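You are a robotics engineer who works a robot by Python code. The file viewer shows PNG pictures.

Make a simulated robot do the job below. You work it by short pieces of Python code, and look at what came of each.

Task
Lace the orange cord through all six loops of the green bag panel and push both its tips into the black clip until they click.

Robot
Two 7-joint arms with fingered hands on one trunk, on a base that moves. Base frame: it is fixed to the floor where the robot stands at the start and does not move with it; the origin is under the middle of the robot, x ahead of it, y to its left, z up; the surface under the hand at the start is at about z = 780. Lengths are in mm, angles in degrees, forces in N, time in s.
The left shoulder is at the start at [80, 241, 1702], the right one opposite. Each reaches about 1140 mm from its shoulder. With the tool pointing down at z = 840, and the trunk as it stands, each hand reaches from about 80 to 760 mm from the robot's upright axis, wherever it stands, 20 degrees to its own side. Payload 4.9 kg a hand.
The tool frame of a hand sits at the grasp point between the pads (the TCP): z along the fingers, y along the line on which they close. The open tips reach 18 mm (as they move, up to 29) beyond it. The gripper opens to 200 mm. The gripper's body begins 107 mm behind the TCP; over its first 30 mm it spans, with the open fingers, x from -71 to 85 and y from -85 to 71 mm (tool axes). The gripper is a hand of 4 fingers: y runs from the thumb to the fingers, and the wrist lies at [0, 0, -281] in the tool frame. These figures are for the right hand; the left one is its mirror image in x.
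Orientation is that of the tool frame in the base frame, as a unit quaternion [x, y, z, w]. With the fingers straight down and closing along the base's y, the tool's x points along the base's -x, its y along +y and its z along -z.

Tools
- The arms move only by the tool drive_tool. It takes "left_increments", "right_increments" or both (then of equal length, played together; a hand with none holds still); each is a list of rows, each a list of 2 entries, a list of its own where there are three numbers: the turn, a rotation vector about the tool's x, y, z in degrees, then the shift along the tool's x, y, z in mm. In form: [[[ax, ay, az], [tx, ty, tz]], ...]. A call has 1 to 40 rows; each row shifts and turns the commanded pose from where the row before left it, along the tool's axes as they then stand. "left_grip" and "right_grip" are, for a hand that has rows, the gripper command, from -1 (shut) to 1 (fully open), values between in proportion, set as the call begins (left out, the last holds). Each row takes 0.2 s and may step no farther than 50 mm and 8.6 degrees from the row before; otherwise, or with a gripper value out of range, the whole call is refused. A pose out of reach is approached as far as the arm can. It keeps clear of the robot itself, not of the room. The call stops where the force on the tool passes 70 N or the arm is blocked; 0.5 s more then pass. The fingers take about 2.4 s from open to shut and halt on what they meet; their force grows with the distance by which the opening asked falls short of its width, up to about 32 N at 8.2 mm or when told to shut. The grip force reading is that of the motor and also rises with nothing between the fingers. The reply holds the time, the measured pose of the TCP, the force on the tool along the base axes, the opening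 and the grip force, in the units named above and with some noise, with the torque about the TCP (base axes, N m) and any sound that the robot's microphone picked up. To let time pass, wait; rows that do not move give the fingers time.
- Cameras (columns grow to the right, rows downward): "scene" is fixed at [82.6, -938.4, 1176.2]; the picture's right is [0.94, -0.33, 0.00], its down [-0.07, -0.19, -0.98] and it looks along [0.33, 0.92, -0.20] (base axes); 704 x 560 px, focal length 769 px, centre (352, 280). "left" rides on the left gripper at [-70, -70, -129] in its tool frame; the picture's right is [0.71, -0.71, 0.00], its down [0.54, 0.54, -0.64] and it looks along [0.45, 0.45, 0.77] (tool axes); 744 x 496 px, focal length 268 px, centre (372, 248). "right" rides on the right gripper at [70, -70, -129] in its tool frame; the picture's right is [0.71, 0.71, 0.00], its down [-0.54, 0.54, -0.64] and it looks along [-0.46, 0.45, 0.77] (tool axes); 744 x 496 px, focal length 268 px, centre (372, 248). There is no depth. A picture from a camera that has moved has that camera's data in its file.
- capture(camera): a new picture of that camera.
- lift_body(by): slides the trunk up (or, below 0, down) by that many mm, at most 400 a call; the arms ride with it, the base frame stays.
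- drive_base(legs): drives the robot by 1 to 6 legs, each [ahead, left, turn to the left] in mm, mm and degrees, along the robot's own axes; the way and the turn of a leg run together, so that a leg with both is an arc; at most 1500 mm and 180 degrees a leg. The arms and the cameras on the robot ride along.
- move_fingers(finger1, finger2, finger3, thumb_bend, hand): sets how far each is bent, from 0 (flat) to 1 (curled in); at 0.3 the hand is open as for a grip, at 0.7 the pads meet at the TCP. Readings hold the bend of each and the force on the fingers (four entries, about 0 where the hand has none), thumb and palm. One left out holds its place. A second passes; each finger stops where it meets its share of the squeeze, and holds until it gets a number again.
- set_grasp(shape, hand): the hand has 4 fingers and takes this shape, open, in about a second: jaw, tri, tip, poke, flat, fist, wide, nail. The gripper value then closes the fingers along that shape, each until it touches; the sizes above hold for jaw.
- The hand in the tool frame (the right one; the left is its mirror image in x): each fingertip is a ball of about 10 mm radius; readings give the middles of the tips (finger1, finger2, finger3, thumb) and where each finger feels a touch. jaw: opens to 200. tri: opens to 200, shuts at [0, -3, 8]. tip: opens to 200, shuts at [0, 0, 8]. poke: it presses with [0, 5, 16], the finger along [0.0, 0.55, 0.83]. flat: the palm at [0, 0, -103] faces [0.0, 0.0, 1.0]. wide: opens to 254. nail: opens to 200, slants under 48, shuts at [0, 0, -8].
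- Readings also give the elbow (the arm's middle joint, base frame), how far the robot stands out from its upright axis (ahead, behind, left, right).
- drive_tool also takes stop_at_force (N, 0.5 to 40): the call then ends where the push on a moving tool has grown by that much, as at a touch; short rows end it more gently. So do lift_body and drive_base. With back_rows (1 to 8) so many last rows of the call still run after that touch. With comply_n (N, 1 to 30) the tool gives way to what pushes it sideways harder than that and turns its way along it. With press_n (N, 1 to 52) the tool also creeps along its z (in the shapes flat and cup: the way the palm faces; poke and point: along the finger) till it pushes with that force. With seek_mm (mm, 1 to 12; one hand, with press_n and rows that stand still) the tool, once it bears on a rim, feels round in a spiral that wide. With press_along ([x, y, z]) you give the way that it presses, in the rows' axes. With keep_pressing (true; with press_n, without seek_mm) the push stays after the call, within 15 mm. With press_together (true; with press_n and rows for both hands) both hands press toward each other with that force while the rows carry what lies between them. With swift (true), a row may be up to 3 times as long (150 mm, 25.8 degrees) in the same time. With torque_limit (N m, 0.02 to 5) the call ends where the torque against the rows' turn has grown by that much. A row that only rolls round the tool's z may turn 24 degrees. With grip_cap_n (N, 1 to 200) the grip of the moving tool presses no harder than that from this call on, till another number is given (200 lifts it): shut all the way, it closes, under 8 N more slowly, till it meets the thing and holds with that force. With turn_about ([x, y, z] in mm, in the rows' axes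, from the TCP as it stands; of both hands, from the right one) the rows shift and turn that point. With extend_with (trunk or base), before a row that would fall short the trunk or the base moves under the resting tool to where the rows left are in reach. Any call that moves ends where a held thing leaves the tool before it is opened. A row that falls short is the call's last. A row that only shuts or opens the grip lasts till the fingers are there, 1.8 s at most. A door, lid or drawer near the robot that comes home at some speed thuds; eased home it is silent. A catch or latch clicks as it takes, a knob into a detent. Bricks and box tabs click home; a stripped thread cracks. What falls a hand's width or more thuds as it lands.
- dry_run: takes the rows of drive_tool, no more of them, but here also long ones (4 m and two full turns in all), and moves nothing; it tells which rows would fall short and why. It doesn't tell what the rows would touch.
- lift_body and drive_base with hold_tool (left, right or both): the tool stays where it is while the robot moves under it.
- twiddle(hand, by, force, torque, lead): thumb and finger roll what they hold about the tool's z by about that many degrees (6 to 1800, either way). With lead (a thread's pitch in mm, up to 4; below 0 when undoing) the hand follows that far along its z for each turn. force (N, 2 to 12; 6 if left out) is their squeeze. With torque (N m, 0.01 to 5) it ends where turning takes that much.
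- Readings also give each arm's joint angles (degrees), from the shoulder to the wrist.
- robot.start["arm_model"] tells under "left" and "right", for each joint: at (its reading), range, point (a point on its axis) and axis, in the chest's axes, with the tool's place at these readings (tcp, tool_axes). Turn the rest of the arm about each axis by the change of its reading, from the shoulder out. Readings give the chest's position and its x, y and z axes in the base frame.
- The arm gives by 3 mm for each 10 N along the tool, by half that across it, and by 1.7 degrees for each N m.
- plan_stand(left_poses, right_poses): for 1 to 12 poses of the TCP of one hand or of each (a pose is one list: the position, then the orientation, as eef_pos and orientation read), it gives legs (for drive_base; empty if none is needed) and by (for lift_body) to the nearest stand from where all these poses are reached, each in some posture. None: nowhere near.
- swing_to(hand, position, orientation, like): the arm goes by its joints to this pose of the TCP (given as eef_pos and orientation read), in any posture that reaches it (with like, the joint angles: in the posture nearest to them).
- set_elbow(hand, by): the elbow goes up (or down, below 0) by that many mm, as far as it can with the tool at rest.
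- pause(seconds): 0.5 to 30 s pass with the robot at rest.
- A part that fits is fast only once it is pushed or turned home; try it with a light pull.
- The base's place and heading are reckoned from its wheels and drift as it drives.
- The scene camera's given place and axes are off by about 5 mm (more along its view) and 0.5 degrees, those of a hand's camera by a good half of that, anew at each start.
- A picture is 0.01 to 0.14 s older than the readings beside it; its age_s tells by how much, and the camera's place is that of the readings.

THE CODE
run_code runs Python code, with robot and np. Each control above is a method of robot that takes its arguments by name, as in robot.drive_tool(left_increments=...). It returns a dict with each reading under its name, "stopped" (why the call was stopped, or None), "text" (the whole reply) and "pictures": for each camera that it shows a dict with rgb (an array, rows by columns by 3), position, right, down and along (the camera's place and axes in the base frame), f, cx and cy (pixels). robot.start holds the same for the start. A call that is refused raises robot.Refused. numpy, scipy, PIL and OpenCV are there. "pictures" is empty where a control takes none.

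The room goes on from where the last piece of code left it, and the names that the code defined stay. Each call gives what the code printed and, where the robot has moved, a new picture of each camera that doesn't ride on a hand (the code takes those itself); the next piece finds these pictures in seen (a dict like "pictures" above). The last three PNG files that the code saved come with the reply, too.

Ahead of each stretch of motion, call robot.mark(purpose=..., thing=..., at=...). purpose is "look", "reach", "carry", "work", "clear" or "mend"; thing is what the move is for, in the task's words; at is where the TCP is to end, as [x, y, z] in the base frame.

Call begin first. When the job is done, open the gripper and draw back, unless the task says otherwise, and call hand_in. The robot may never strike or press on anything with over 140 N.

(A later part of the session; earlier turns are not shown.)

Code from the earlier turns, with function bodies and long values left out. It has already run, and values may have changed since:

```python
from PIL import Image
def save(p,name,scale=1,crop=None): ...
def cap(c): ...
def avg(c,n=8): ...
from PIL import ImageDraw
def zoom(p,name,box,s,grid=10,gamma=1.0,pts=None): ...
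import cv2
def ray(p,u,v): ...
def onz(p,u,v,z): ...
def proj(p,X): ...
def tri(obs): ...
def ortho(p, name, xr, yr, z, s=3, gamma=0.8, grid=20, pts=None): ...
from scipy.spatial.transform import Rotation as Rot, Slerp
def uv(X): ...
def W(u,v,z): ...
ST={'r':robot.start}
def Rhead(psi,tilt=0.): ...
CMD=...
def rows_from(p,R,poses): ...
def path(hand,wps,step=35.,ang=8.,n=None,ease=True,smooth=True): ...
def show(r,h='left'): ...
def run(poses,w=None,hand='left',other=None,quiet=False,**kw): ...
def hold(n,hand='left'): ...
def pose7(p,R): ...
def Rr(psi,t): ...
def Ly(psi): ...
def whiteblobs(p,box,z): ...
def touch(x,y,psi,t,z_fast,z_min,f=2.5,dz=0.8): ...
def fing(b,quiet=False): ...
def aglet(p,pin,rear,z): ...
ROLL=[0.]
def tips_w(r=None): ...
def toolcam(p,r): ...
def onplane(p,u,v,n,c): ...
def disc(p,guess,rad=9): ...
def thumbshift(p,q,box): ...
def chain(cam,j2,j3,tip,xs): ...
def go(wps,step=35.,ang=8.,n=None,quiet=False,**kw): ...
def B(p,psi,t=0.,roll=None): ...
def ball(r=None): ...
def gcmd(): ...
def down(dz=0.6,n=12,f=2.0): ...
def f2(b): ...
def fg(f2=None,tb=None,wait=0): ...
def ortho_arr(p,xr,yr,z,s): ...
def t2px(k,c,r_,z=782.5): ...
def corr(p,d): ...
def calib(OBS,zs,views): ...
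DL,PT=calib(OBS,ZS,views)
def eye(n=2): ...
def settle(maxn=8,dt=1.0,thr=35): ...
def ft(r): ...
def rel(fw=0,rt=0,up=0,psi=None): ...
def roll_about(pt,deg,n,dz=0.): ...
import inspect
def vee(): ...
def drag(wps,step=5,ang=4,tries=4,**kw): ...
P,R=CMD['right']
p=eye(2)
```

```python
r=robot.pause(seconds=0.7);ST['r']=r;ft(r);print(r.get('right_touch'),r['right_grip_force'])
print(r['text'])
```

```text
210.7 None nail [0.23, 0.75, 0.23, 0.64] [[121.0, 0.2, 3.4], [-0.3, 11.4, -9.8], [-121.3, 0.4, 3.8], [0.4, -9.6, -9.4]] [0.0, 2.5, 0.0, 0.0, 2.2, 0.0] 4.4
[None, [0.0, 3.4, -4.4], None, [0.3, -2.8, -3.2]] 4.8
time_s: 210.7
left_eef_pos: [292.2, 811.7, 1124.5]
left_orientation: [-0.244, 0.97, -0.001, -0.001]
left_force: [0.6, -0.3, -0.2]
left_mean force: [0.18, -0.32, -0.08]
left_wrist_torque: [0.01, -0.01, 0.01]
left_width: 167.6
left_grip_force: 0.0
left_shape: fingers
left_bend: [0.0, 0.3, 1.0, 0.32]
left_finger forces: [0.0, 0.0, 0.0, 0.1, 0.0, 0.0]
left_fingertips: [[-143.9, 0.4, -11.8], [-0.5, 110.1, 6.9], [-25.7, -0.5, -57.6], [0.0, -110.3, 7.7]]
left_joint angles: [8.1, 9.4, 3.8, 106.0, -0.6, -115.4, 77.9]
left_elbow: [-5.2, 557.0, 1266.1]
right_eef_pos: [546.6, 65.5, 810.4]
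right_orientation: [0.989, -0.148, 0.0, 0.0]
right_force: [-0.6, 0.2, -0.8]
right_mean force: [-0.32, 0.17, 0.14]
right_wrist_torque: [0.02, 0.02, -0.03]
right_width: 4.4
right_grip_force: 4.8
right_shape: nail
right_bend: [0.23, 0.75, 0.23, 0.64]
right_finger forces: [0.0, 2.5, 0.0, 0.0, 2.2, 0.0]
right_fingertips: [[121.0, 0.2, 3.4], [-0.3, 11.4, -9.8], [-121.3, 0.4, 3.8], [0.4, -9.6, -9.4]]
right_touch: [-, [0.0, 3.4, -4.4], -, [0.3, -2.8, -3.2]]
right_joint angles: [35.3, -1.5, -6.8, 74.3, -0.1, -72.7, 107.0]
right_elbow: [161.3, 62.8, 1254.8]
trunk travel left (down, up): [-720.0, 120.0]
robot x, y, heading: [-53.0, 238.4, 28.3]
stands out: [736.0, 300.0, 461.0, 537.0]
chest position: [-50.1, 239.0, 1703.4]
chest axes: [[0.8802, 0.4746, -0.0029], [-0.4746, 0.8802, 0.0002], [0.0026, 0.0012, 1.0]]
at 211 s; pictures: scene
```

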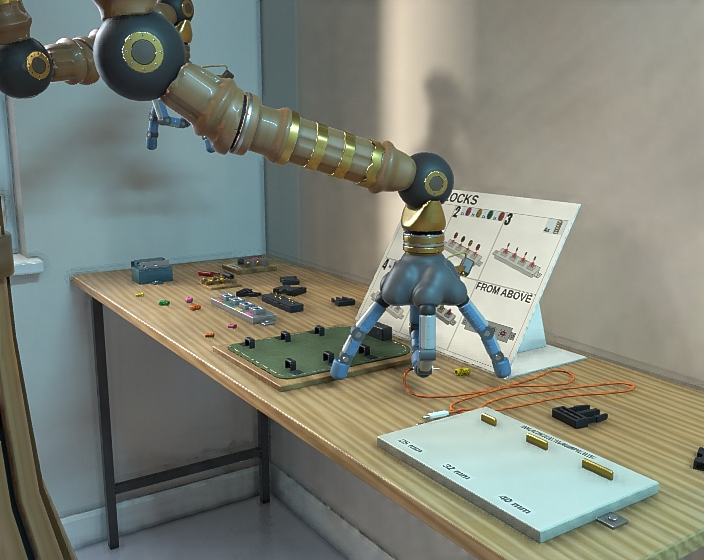

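```python
def tool_pt(p,px,y=0.4):
    # where the ray through px meets the tool plane y=const, in tool axes
    r=ST['r'];R=Rot.from_quat(r['right_orientation']);P=np.array(r['right_eef_pos'],float)
    o=R.inv().apply(np.array(p['position'])-P);d=R.inv().apply(ray(p,*px))
    return o+d*(y-o[1])/d[1]
p=eye(3);print(tool_pt(p,(402,209.5)),tool_pt(p,(388.5,221)))
GP=np.array([0,0,-2.]);ROLL[0]=0
tg=W(-122,-71,838);print(tg)
robot.mark(purpose='carry',thing='tip of the orange cord',at=tg.tolist())
r=go([B((470,75,842),-10),B((375,115,845),5),B(tg,14.2,-4)],step=16,ang=4)
p=eye(3);save(p,'r.png',2);zoom(p,'z.png',(310,130,480,300),6)
```

```text
[[-138400.4  -44308.3  -77003.3]
 [    139.2       0.4     -58. ]] [[-113998.9  -45095.3  -78774.4]
 [    139.2       0.4     -58. ]]
[326.7 171.4 838. ]
t 215.7 stopped None pos [324.6, 173.0, 832.3] uv [-123.7  -69.   832.3] head 13.7 z [  6.8   2.2 -99.7]
  F [0.6, 0.7, 1.0] T [-0.01, -0.02, 0.02] w 4.4 gf 4.8 ff [0.0, 2.5, 0.0, 0.0, 2.5, 0.0]
  tips [[121.0, 0.2, 3.4], [-0.3, 11.4, -9.8], [-121.3, 0.4, 3.8], [0.4, -9.6, -9.4]] q [10.2, -28.5, -5.5, 98.9, -3.2, -66.4, 100.2]
  | right_touch: [-, [0.1, 2.9, -3.8], -, [0.5, -2.9, -3.5]]
  | right joints allow a turn about the tool's z of: [0.0, -350.0]
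  ball [324.5 173.  834.3] uv [-123.8  -69.   834.3] bend [0.23, 0.75, 0.23, 0.64]
at 216 s; pictures: scene, r.png, z.png
```

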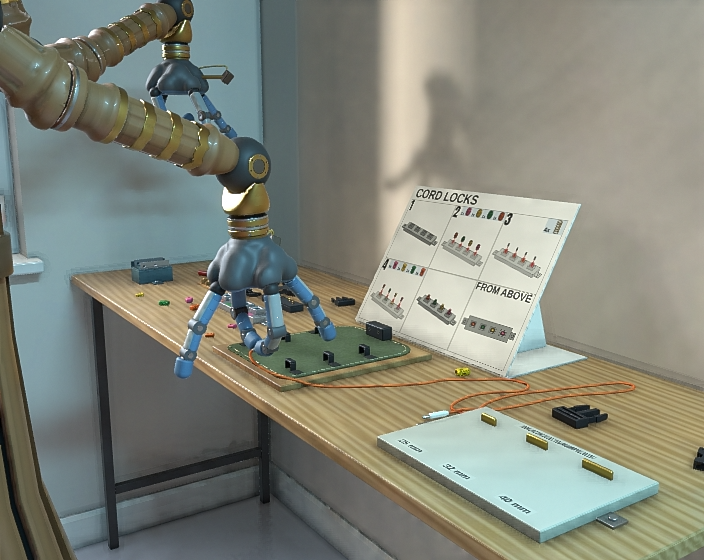

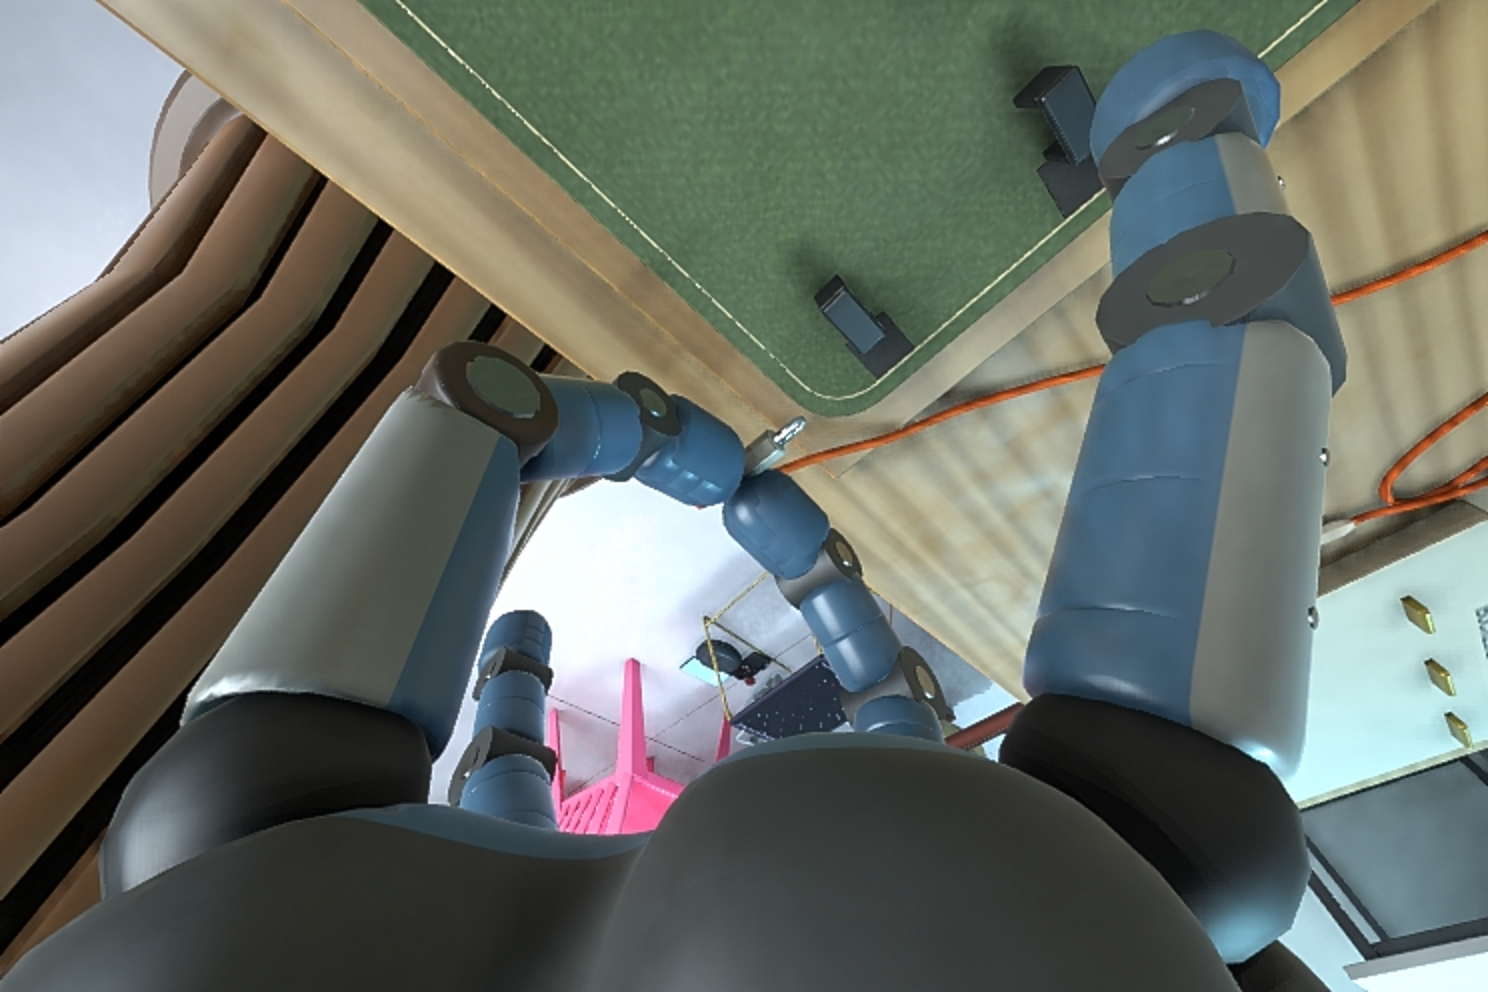

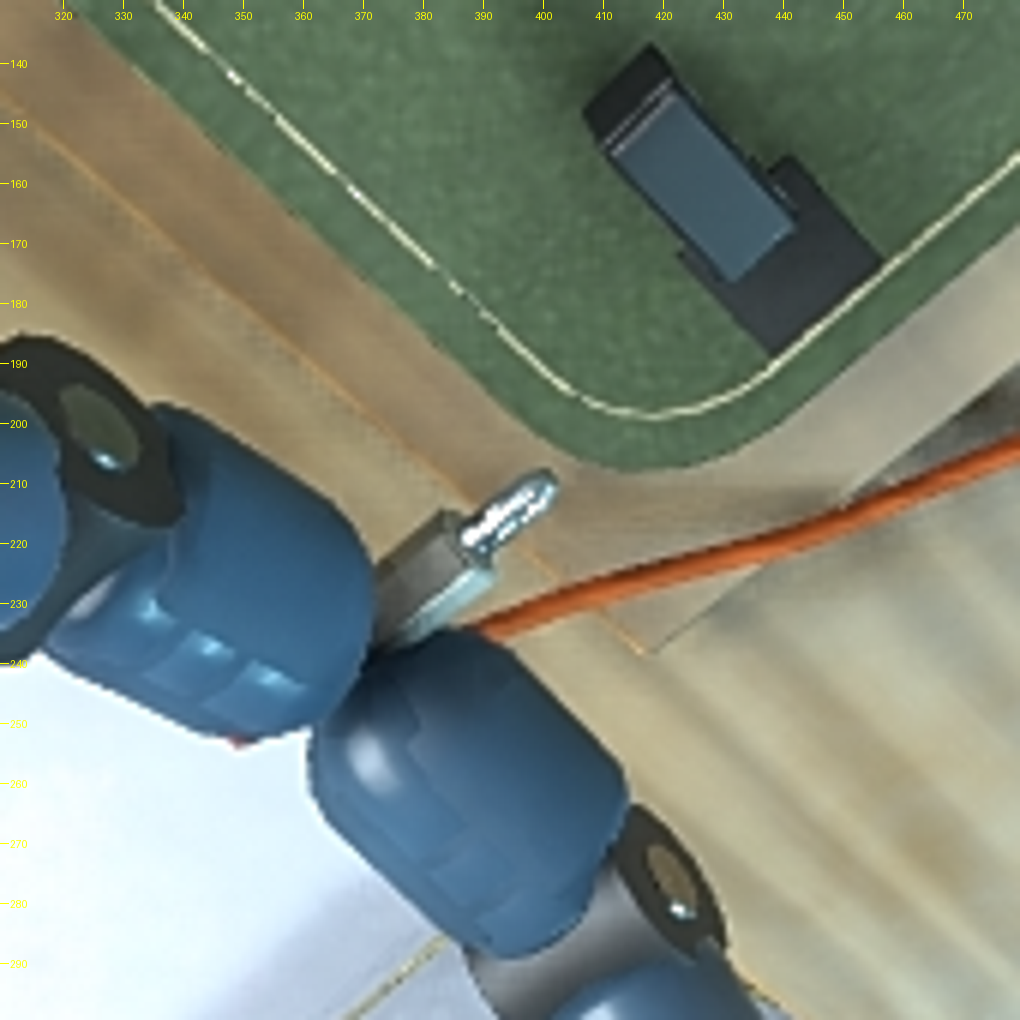

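```python
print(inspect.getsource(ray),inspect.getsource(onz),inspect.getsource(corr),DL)
def tool_pt(p,px,y=0.4):
    r=ST['r'];R=Rot.from_quat(r['right_orientation']);P=np.array(r['right_eef_pos'],float)
    o,d=ray(p,*px);o=R.inv().apply(np.array(o)-P);d=R.inv().apply(d)
    return (o+d*(y-o[1])/d[1]).round(1)
for y in (0,0.5,1): print(tool_pt(p,(401.5,208.5),y),tool_pt(p,(387.5,220.5),y))
for z in (812,814):
    print(z,[uv(onz(p,*q,z))[:2] for q in [(411,155),(422,144.5),(442,167.5),(432,177)]])
for z in (793,795):
    print(z,[uv(onz(p,*q,z))[:2] for q in [(406.5,148),(418,136.5),(422,171.5),(441,155.5),(457,173),(438.5,189)]])
def orthouv(p,name,ur,vr,z,s=6,grid=10,pts=None,gamma=0.75):
    us=ur[1]-(np.arange(int((ur[1]-ur[0])*s))+.5)/s; vs=vr[1]-(np.arange(int((vr[1]-vr[0])*s))+.5)/s
    A,Bv=np.meshgrid(us,vs,indexing='ij');o=W(0,0,z);eu=W(1,0,z)-o;ev=W(0,1,z)-o
    eu=np.array([np.cos(np.radians(14.2)),np.sin(np.radians(14.2)),0]);ev=np.array([-eu[1],eu[0],0])
    X=o+A[...,None]*eu+Bv[...,None]*ev
    q=proj(p,X).astype(np.float32)
    a=cv2.remap(np.asarray(p['rgb']).astype(np.uint8),q[...,0],q[...,1],cv2.INTER_CUBIC)
    im=Image.fromarray((255*(a/255.)**gamma).astype(np.uint8));d=ImageDraw.Draw(im)
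    for x in range(int(np.ceil(ur[0]/grid))*grid,int(ur[1]),grid):
        V=(ur[1]-x)*s; d.line([(0,V),(8,V)],fill=(255,255,0)); d.text((10,V-5),str(x),fill=(255,255,0))
        for y in range(int(np.ceil(vr[0]/grid))*grid,int(vr[1]),grid):
            U=(vr[1]-y)*s; d.ellipse([U-1,V-1,U+1,V+1],fill=(255,255,0))
    for y in range(int(np.ceil(vr[0]/grid))*grid,int(vr[1]),grid):
        U=(vr[1]-y)*s; d.line([(U,0),(U,8)],fill=(255,255,0)); d.text((U-8,10),str(y),fill=(255,255,0))
    for w_ in (pts or []):
        w_=uv(w_);U=(vr[1]-w_[1])*s;V=(ur[1]-w_[0])*s; d.ellipse([U-3,V-3,U+3,V+3],fill=(255,0,0))
    im.save(name)
orthouv(p,'o.png',(-130,30),(-130,-20),814,s=7)
def dry(poses,hand='right'):
    r=robot.dry_run(**{hand+'_increments':rows_from(*CMD[hand],poses)});print(r['text'])
dry([B(W(-106,-71,804),14.2,-5),B(W(-84,-71,802),14.2,-5)])
```

```text
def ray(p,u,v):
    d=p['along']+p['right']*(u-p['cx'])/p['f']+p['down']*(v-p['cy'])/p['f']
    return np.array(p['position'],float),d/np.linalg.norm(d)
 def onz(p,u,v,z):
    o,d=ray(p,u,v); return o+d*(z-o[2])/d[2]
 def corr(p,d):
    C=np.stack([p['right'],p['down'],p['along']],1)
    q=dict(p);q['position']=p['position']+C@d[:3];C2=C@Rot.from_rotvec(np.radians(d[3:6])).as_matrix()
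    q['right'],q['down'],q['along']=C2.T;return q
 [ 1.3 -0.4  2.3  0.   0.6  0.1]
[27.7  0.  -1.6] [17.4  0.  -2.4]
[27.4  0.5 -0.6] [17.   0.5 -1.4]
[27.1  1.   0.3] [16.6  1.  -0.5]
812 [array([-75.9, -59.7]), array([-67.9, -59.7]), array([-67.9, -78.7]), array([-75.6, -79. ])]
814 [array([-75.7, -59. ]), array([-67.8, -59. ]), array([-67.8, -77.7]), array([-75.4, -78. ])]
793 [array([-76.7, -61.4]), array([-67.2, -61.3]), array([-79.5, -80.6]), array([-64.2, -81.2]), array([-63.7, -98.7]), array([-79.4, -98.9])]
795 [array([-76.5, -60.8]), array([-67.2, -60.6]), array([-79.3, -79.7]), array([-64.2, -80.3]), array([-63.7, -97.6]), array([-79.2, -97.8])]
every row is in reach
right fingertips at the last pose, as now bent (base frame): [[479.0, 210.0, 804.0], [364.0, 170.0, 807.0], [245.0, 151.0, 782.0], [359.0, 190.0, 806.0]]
at 216 s; pictures: scene, o.png
```

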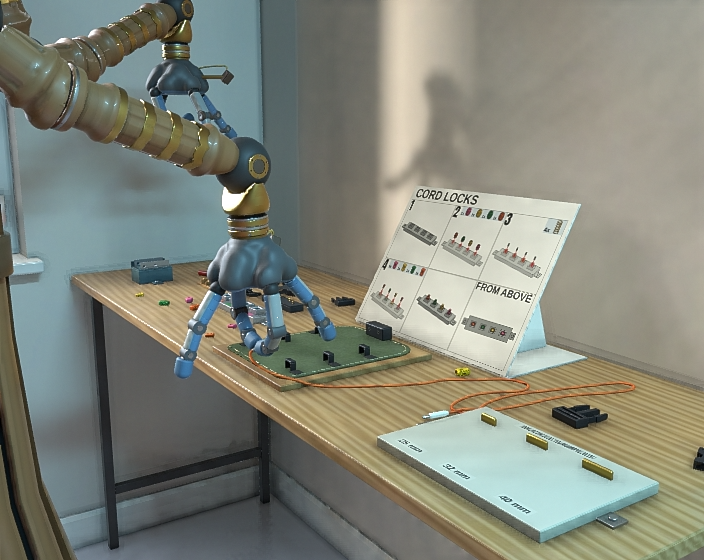

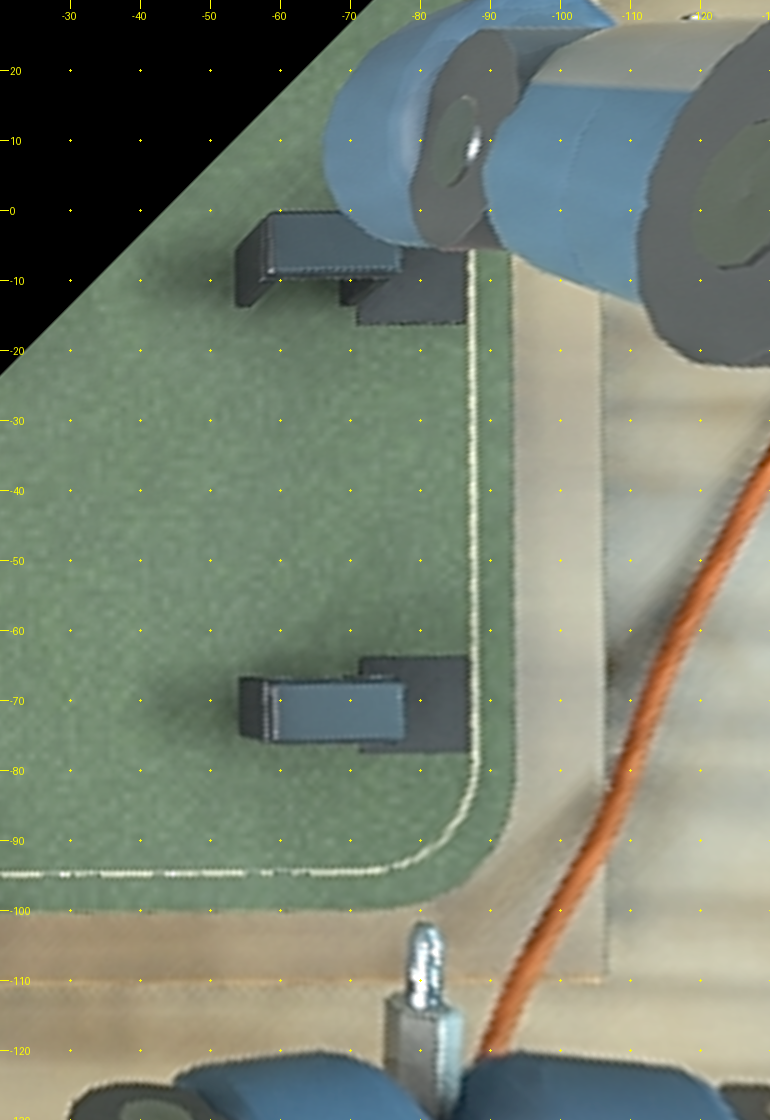

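```python
s=avg('scene',6);zoom(s,'s.png',(225,310,415,395),8,gamma=0.6)
zoom(p,'z.png',(490,20,570,120),10,gamma=0.55)
print(uv(p['position']))
```

```text
[-62.8  -2.7 964.1]
at 216 s; pictures: s.png, z.png
```

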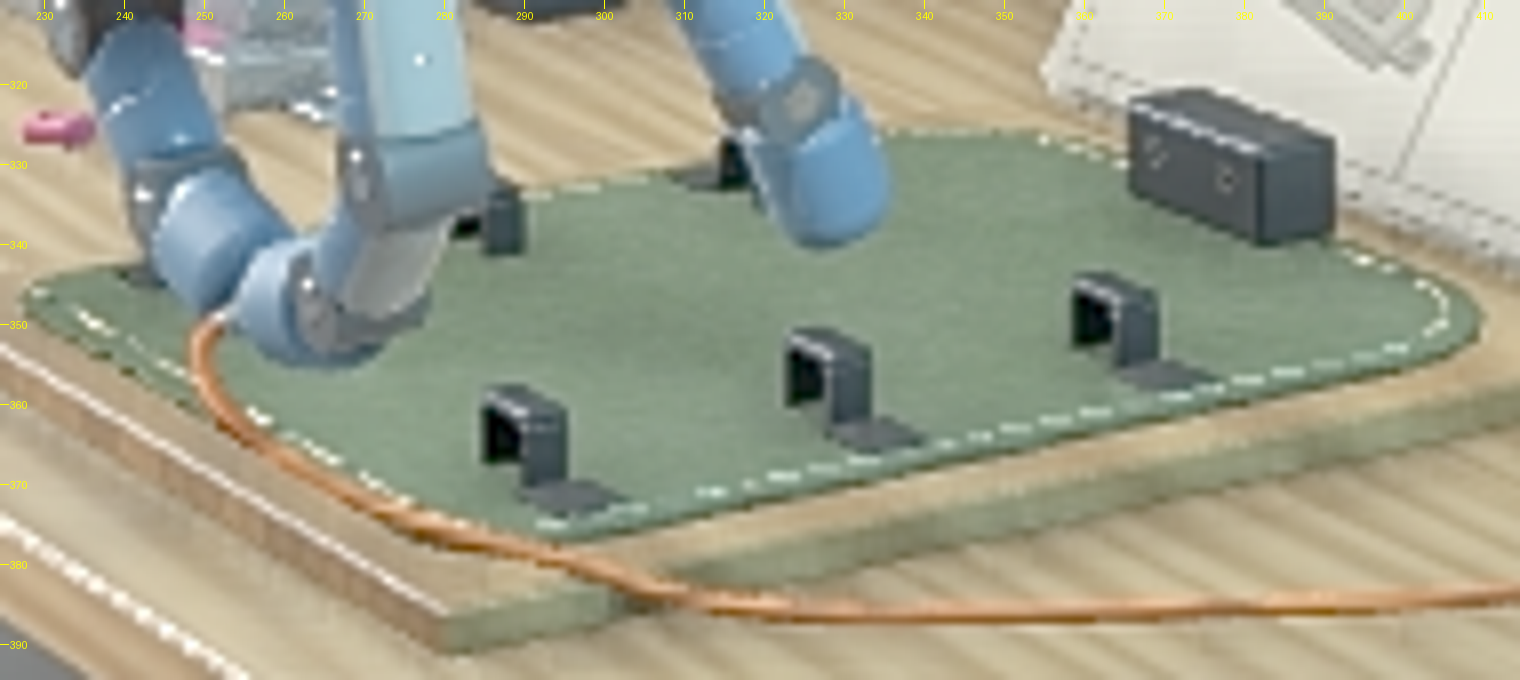

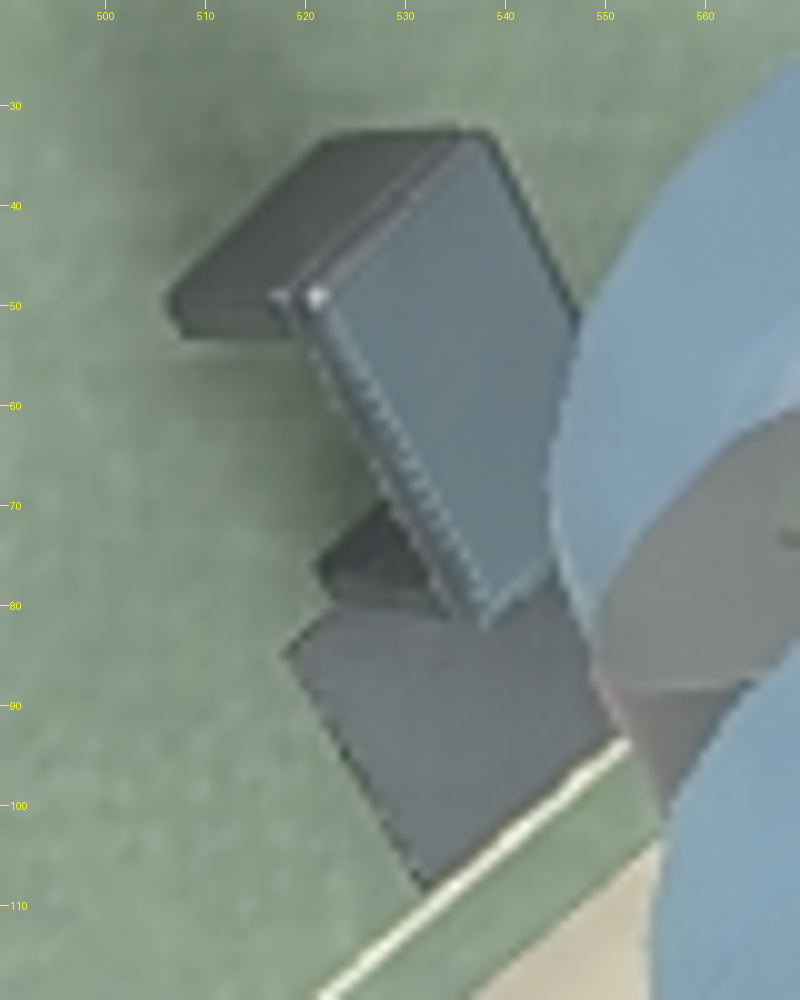

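```python
for zf in (793,795):
    f=onz(p,506.5,50,zf);o,d=ray(p,519,48.5);t=((f-o)[:2]@d[:2])/(d[:2]@d[:2]);print(zf,uv(f),uv(o+t*d),uv(onz(p,521,76.5,zf)),uv(onz(p,508,53,zf)))
robot.mark(purpose='work',thing='orange cord through loop R1',at=W(-107,-70,804).tolist())
r=go([B(W(-110,-70,826),14.2,-8),B(W(-107,-70,805),14.2,-7)],step=7,ang=3)
p=eye(3);zoom(p,'z.png',(340,150,480,280),7,gamma=0.7);orthouv(p,'o.png',(-115,-45),(-105,-35),795,s=10)
print(tool_pt(p,(401.5,208.5),0.3))
```

```text
793 [ -6.9 -61.3 793. ] [ -6.4 -60.8 805.8] [ -6.9 -78.1 793. ] [ -6.9 -63.1 793. ]
795 [ -7.5 -60.6 795. ] [ -7.  -60.1 807.6] [ -7.5 -77.2 795. ] [ -7.6 -62.4 795. ]
t 217.5 stopped None pos [338.4, 176.4, 800.6] uv [-109.5  -69.1  800.6] head 14.1 z [ 12.    3.7 -99.2]
  F [-0.5, 0.3, 0.4] T [0.02, -0.05, 0.03] w 4.4 gf 5.2 ff [0.3, 2.6, 0.0, 0.0, 2.5, 0.0]
  tips [[121.0, 0.2, 3.4], [-0.3, 11.4, -9.8], [-121.3, 0.4, 3.8], [0.4, -9.6, -9.4]] q [10.4, -26.5, -5.6, 92.6, -3.7, -58.9, 100.2]
  | right_touch: [[112.3, 0.1, 5.3], [0.6, 1.9, -4.4], -, [0.0, -2.4, -4.2]]
  | right joints allow a turn about the tool's z of: [0.0, -350.0]
  ball [338.2 176.3 802.6] uv [-109.7  -69.1  802.6] bend [0.22, 0.75, 0.23, 0.64]
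[28.   0.3  4.1]
at 217 s; pictures: scene, z.png, o.png
```

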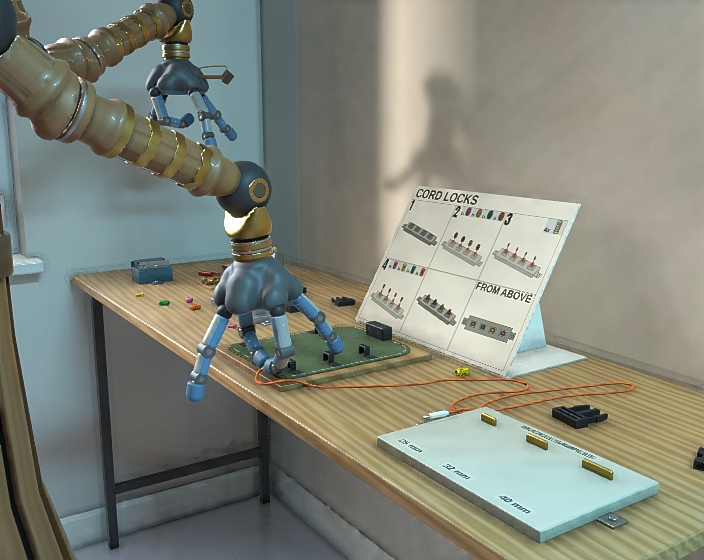

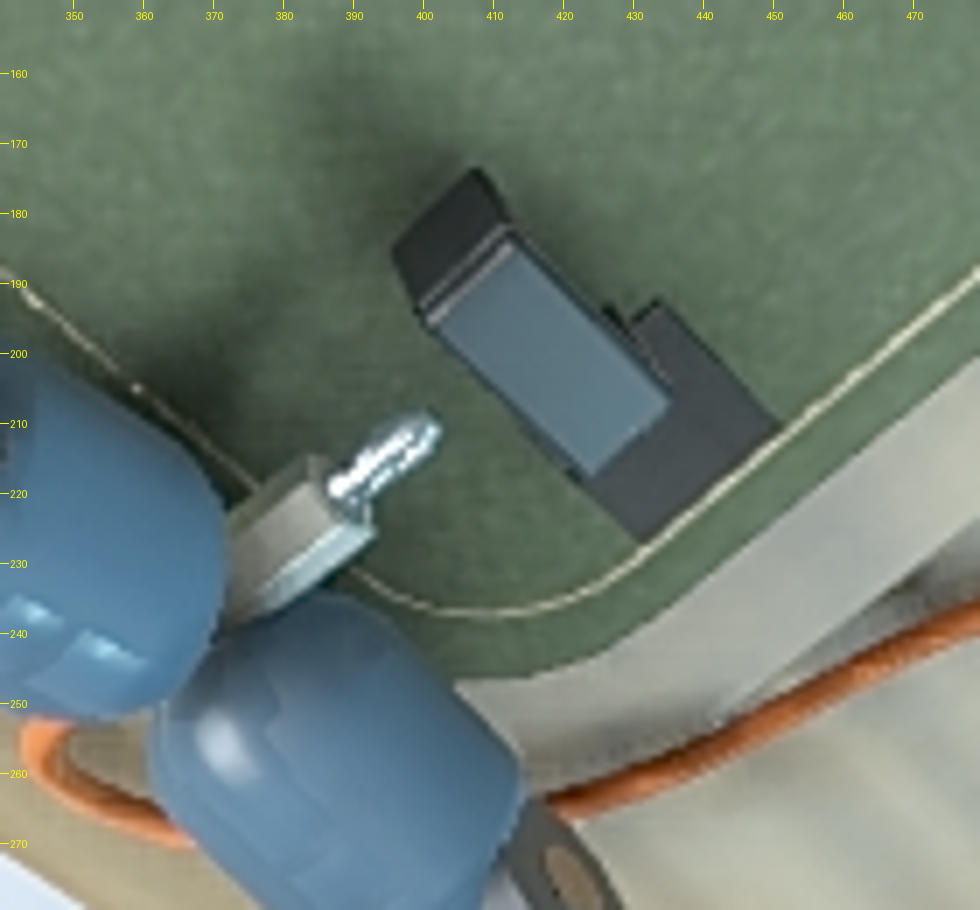

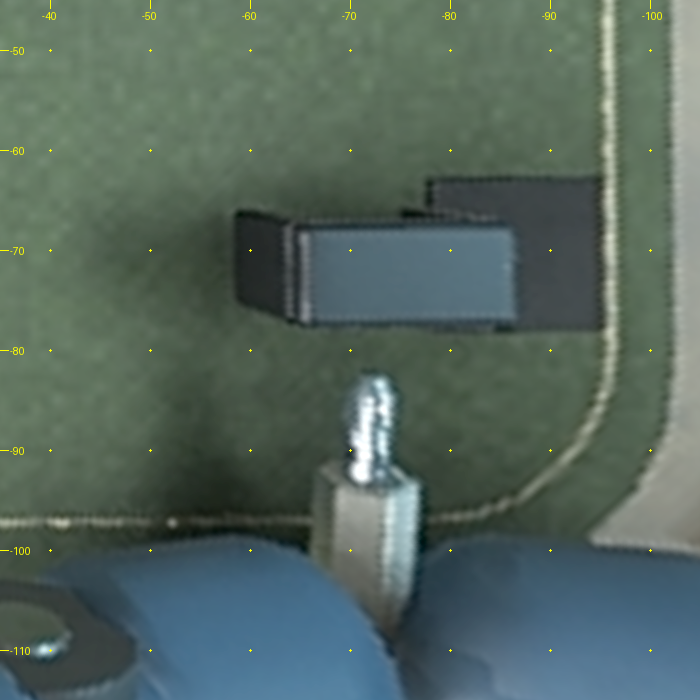

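```python
r=robot.pause(seconds=0.5);ST['r']=r;show(r,'right')
pc=cap('right');R_=Rot.from_quat(r['right_orientation']);P_=np.array(r['right_eef_pos'])
print(R_.inv().apply(pc['position']-P_),[R_.inv().apply(pc[k]).round(3) for k in ('right','down','along')])
def toolcam(hand='right'):
    sx=1 if hand=='right' else -1
    al=np.array([-0.455*sx,0.455,0.766]);al/=np.linalg.norm(al);ri=np.array([1,sx*1.,0])/np.sqrt(2);dn=np.cross(al,ri)
    return corr(dict(position=np.array([70.*sx,-70,-129]),right=ri,down=dn,along=al,f=pc['f'],cx=pc['cx'],cy=pc['cy']),DL)
PT=toolcam();print(PT)
def tool_pt(px,y=0.4):
    o,d=ray(PT,*px);return (o+d*(y-o[1])/d[1]).round(1)
print(tool_pt((401.5,209)),tool_pt((388,221)))
p2=eye(4);print(uv(p2['position']))
for z in (792,794,796):
    print(z,[uv(onz(p2,*q,z))[:2] for q in [(395.5,185),(407.5,173.5),(433,192.5),(450.5,210),(431,226.5)]])
f=onz(p2,407.5,173.5,794);o,d=ray(p2,411.5,181.5);t=((f-o)[:2]@d[:2])/(d[:2]@d[:2]);print(uv(f),uv(o+t*d))
zoom(p2,'z.png',(340,150,480,280),7,gamma=0.7)
```

```text
t 218.0 stopped None pos [338.1, 176.7, 800.2] uv [-109.7  -68.7  800.2] head 14.2 z [ 11.5   2.8 -99.3]
  F [1.1, 0.6, 0.5] T [-0.01, -0.05, -0.04] w 4.4 gf 4.4 ff [0.8, 2.7, 0.1, 0.0, 2.4, 0.0]
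  tips [[121.0, 0.2, 3.4], [-0.3, 11.4, -9.8], [-121.3, 0.4, 3.8], [0.4, -9.6, -9.4]] q [10.5, -26.4, -5.9, 92.5, -4.3, -59.3, 100.7]
  | right_touch: [[113.6, 0.6, 4.9], [0.0, 2.8, -4.2], -, [0.3, -2.7, -4.3]]
[  70.8  -69.9 -128.4] [array([ 0.7,  0.7, -0. ]), array([-0.5,  0.5, -0.6]), array([-0.5,  0.5,  0.8])]
{'position': array([  70.1,  -68.2, -127. ]), 'right': array([ 0.7,  0.7, -0. ]), 'down': array([-0.5,  0.5, -0.6]), 'along': array([-0.4,  0.5,  0.8]), 'f': 268.5, 'cx': 372.0, 'cy': 248.0}
[26.9  0.4  0.8] [16.7  0.4 -0.4]
[-54.2  -0.5 934. ]
792 [array([-76.1, -60.5]), array([-67.1, -60.4]), array([-64.1, -80.1]), array([-63.6, -97.3]), array([-79. , -97.6])]
794 [array([-75.8, -59.7]), array([-66.9, -59.6]), array([-64. , -78.9]), array([-63.5, -96. ]), array([-78.7, -96.2])]
796 [array([-75.5, -58.8]), array([-66.7, -58.8]), array([-63.8, -77.8]), array([-63.4, -94.6]), array([-78.3, -94.9])]
[-66.9 -59.6 794. ] [-67.2 -59.5 805.3]
at 218 s; pictures: scene, z.png
```

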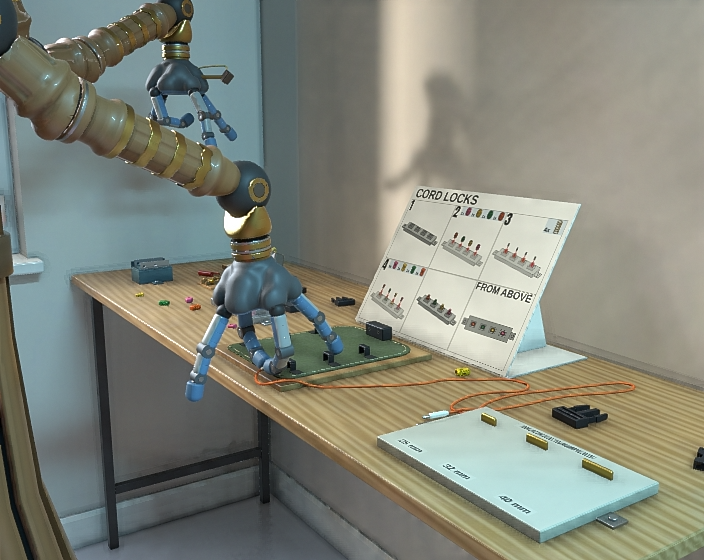

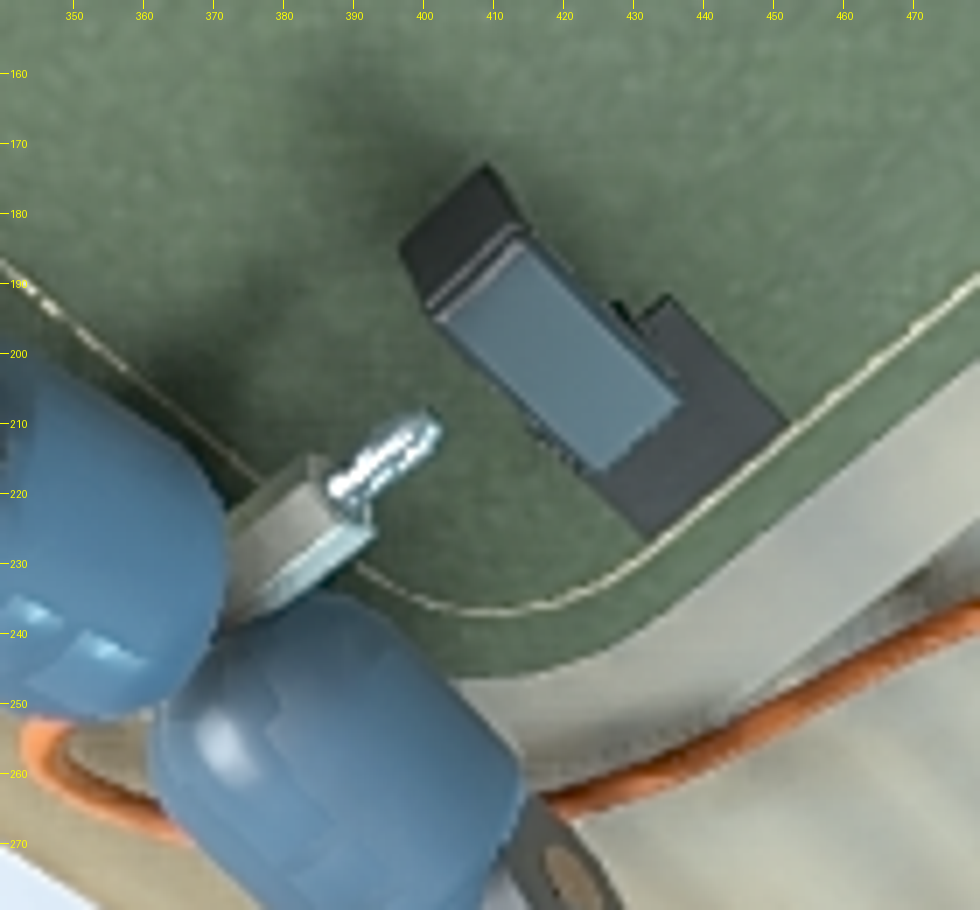

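```python
r=go([B(W(-103,-70.6,802.5),14.2,-6),B(W(-97,-70.6,801.5),14.2,-5.5)],step=3,ang=3,stop_at_force=3)
r=robot.move_fingers(finger1=0.0,finger3=0.0,hand='right');ST['r']=r;ft(r);print(r.get('right_touch'))
r=robot.pause(seconds=0.7);ST['r']=r;show(r,'right')
p=eye(2);zoom(p,'z.png',(340,150,480,280),7,gamma=0.7)
```

```text
t 219.5 stopped None pos [349.1, 178.9, 796.0] uv [-98.5 -69.3 796. ] head 14.3 z [  9.8   2.2 -99.5]
  F [0.0, 0.0, -0.4] T [0.01, -0.04, 0.01] w 2.2 gf 4.6 ff [0.1, 3.5, 0.0, 0.0, 3.4, 0.0]
  tips [[125.1, 0.0, 0.9], [0.0, 10.2, -9.3], [-124.8, -0.2, 1.7], [-0.1, -8.9, -8.3]] q [10.7, -24.5, -5.8, 90.9, -3.8, -60.8, 100.3]
  | right_touch: [-, [-0.5, 3.1, -1.6], -, [-0.3, -2.9, -2.3]]
  | right joints allow a turn about the tool's z of: [0.0, -350.0]
  ball [348.9 178.9 798. ] uv [-98.7 -69.2 798. ] bend [0.19, 0.75, 0.2, 0.65]
220.4 None fingers [0.18, 0.75, 0.19, 0.65] [[127.3, 0.2, 0.6], [0.0, 10.2, -9.3], [-127.3, -0.4, -0.8], [-0.1, -8.9, -8.3]] [0.1, 3.6, 0.0, 0.0, 3.6, 0.0] 113.0
[None, [0.5, 3.4, -1.8], None, [0.1, -2.7, -2.2]]
t 221.1 stopped None pos [349.1, 179.0, 796.2] uv [-98.5 -69.2 796.2] head 14.3 z [  9.8   2.2 -99.5]
  F [-0.3, 0.4, 0.9] T [-0.01, -0.01, 0.03] w 114.4 gf 3.3 ff [0.0, 3.6, 0.0, 0.1, 3.6, 0.0]
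  tips [[129.1, 0.1, -1.0], [0.0, 10.2, -9.3], [-128.3, 0.6, -1.2], [-0.1, -8.9, -8.3]] q [10.6, -24.5, -5.8, 90.9, -3.8, -60.7, 100.3]
  | right_touch: [-, [-0.3, 2.7, -1.8], -, [-0.1, -3.2, -2.0]]
at 221 s; pictures: scene, z.png
```

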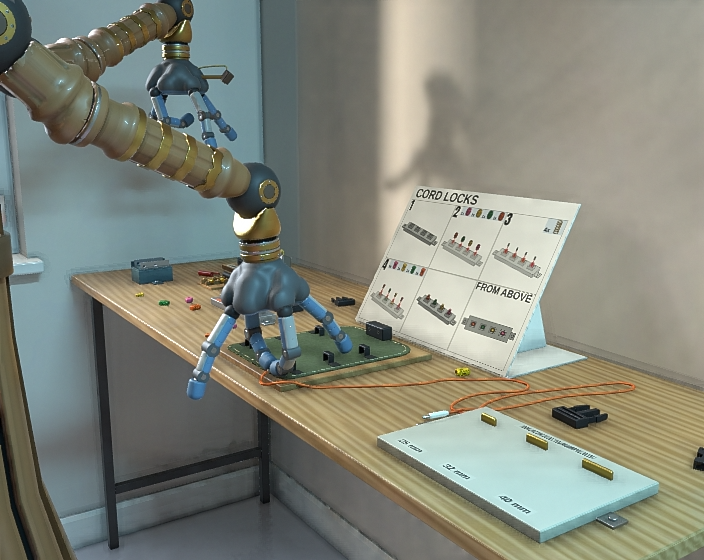

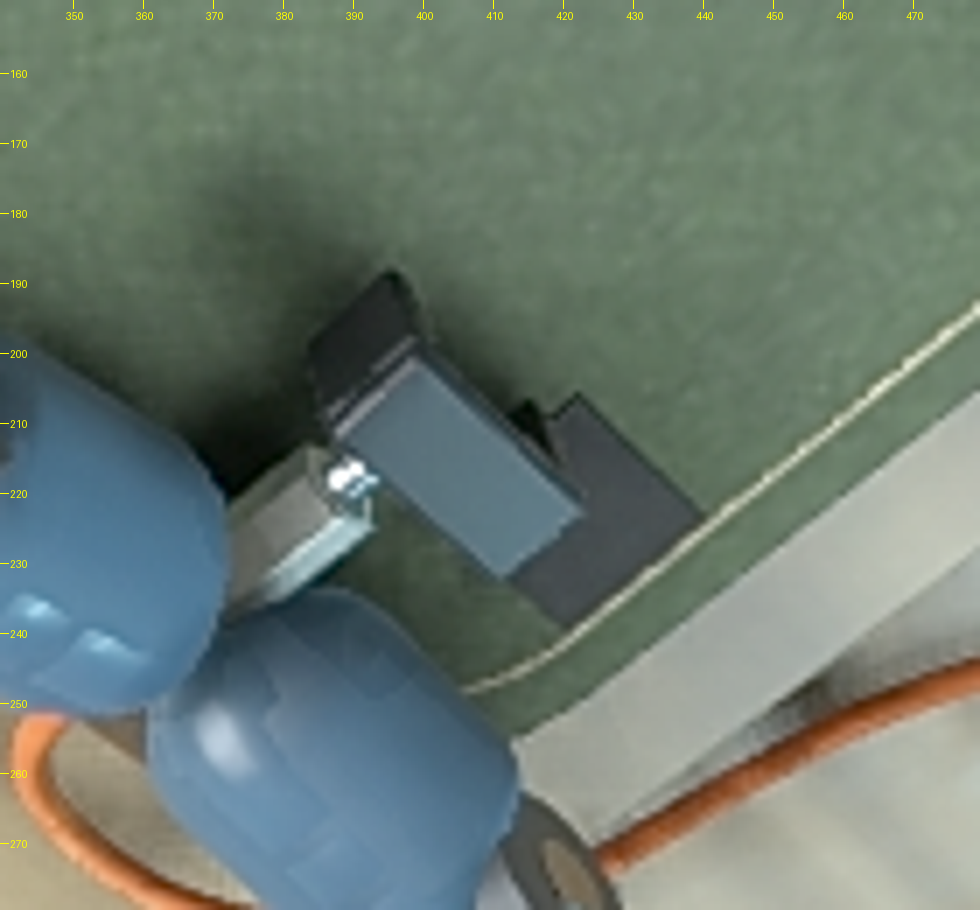

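```python
r=go([B(W(-92,-70.8,801),14.2,-4.5),B(W(-85.5,-70.8,800.6),14.2,-3.5)],step=2.5,ang=3,stop_at_force=2.5)
p=eye(2);zoom(p,'z.png',(340,150,480,280),7,gamma=0.7)
```

```text
t 222.9 stopped None pos [362.6, 181.0, 798.7] uv [-84.9 -70.5 798.7] head 14.1 z [  5.6   1.7 -99.8]
  F [0.0, -1.0, -0.2] T [0.01, 0.01, 0.01] w 114.4 gf 4.4 ff [0.0, 4.0, 0.0, 0.0, 4.2, 0.1]
  tips [[129.1, 0.1, -1.0], [0.0, 10.2, -9.3], [-128.3, 0.6, -1.2], [-0.1, -8.9, -8.3]] q [10.9, -22.0, -5.4, 90.0, -2.6, -64.6, 99.2]
  | right_touch: [-, [1.7, 4.5, -2.2], -, [0.8, -3.0, -3.2]]
  | right joints allow a turn about the tool's z of: [10.0, -340.0]
  ball [362.5 181.  800.7] uv [-85.  -70.5 800.7] bend [0.17, 0.75, 0.18, 0.65]
at 223 s; pictures: scene, z.png
```

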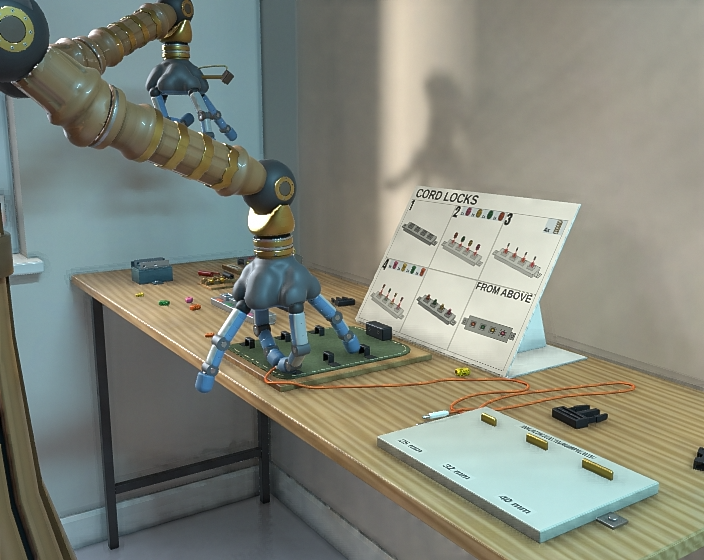

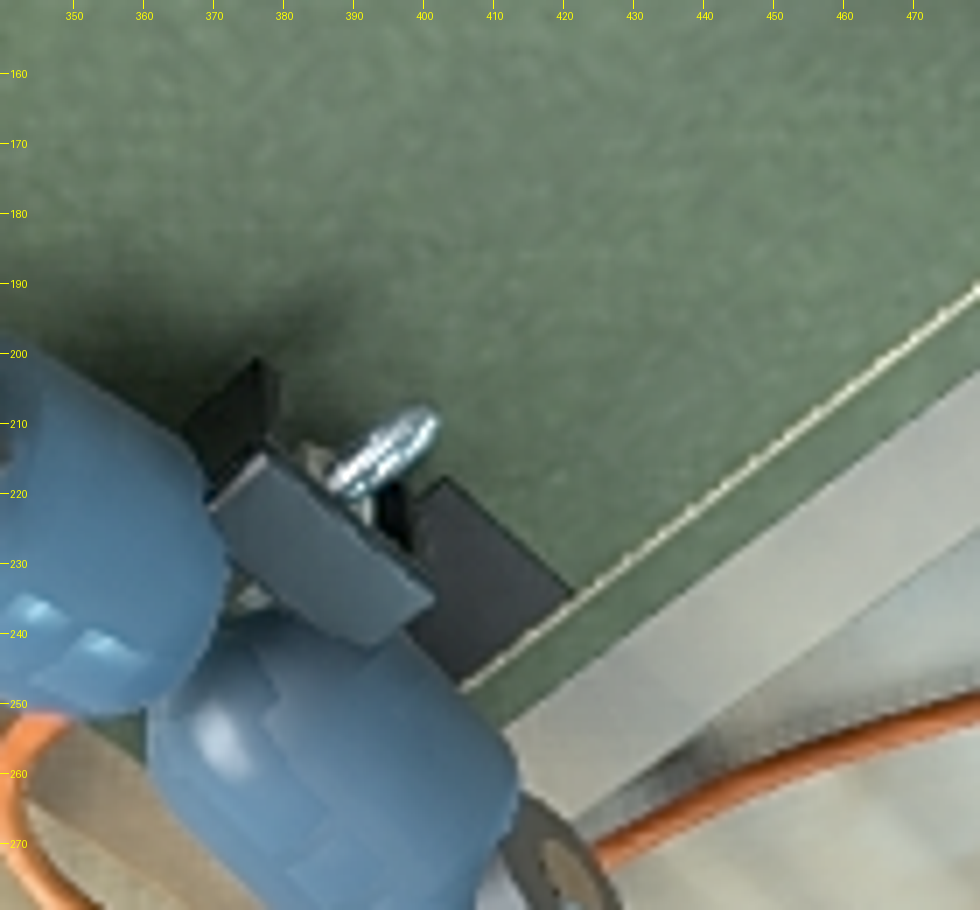

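```python
r=robot.move_fingers(finger1=0.0,hand='right');ST['r']=r;ft(r)
r=down(0.7,10,1.5)
p=eye(2);zoom(p,'z.png',(340,150,480,280),7,gamma=0.7)
```

```text
223.8 None fingers [0.16, 0.75, 0.16, 0.65] [[131.1, 0.6, -4.0], [0.0, 10.2, -9.3], [-131.5, -0.3, -2.3], [-0.1, -8.9, -8.3]] [0.1, 4.0, 0.1, 0.0, 4.1, 0.0] 116.7
t 225.8 stopped stopped in row 7 (right hand): the force on the tool changed by as much as was asked; the commanded pose now lies on the row's line, as far along as the tool got pos [361.8, 180.9, 795.8] uv [-85.7 -70.4 795.8] head 14.1 z [  5.6   1.7 -99.8]
  F [-0.6, -1.4, 1.0] T [0.0, 0.01, 0.0] w 116.9 gf 4.2 ff [0.0, 4.6, 0.0, 0.1, 4.5, 0.0]
  tips [[131.8, -0.3, -4.1], [0.0, 10.2, -9.3], [-132.2, -0.4, -3.2], [-0.1, -8.9, -8.3]] q [10.9, -21.7, -5.5, 89.2, -2.6, -64.1, 99.3]
  | right_touch: [-, [2.2, 3.8, -3.0], -, [2.4, -3.5, -2.9]]
  | right joints allow a turn about the tool's z of: [10.0, -340.0]
  | stopped in row 7 (right hand): the force on the tool changed by as much as was asked; the commanded pose now lies on the row's line, as far along as the tool got
  ball [361.7 180.9 797.8] uv [-85.8 -70.4 797.8] tips [[363.8 170.9 805.1]
 [359.1 189.4 804.1]]
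at 226 s; pictures: scene, z.png
```

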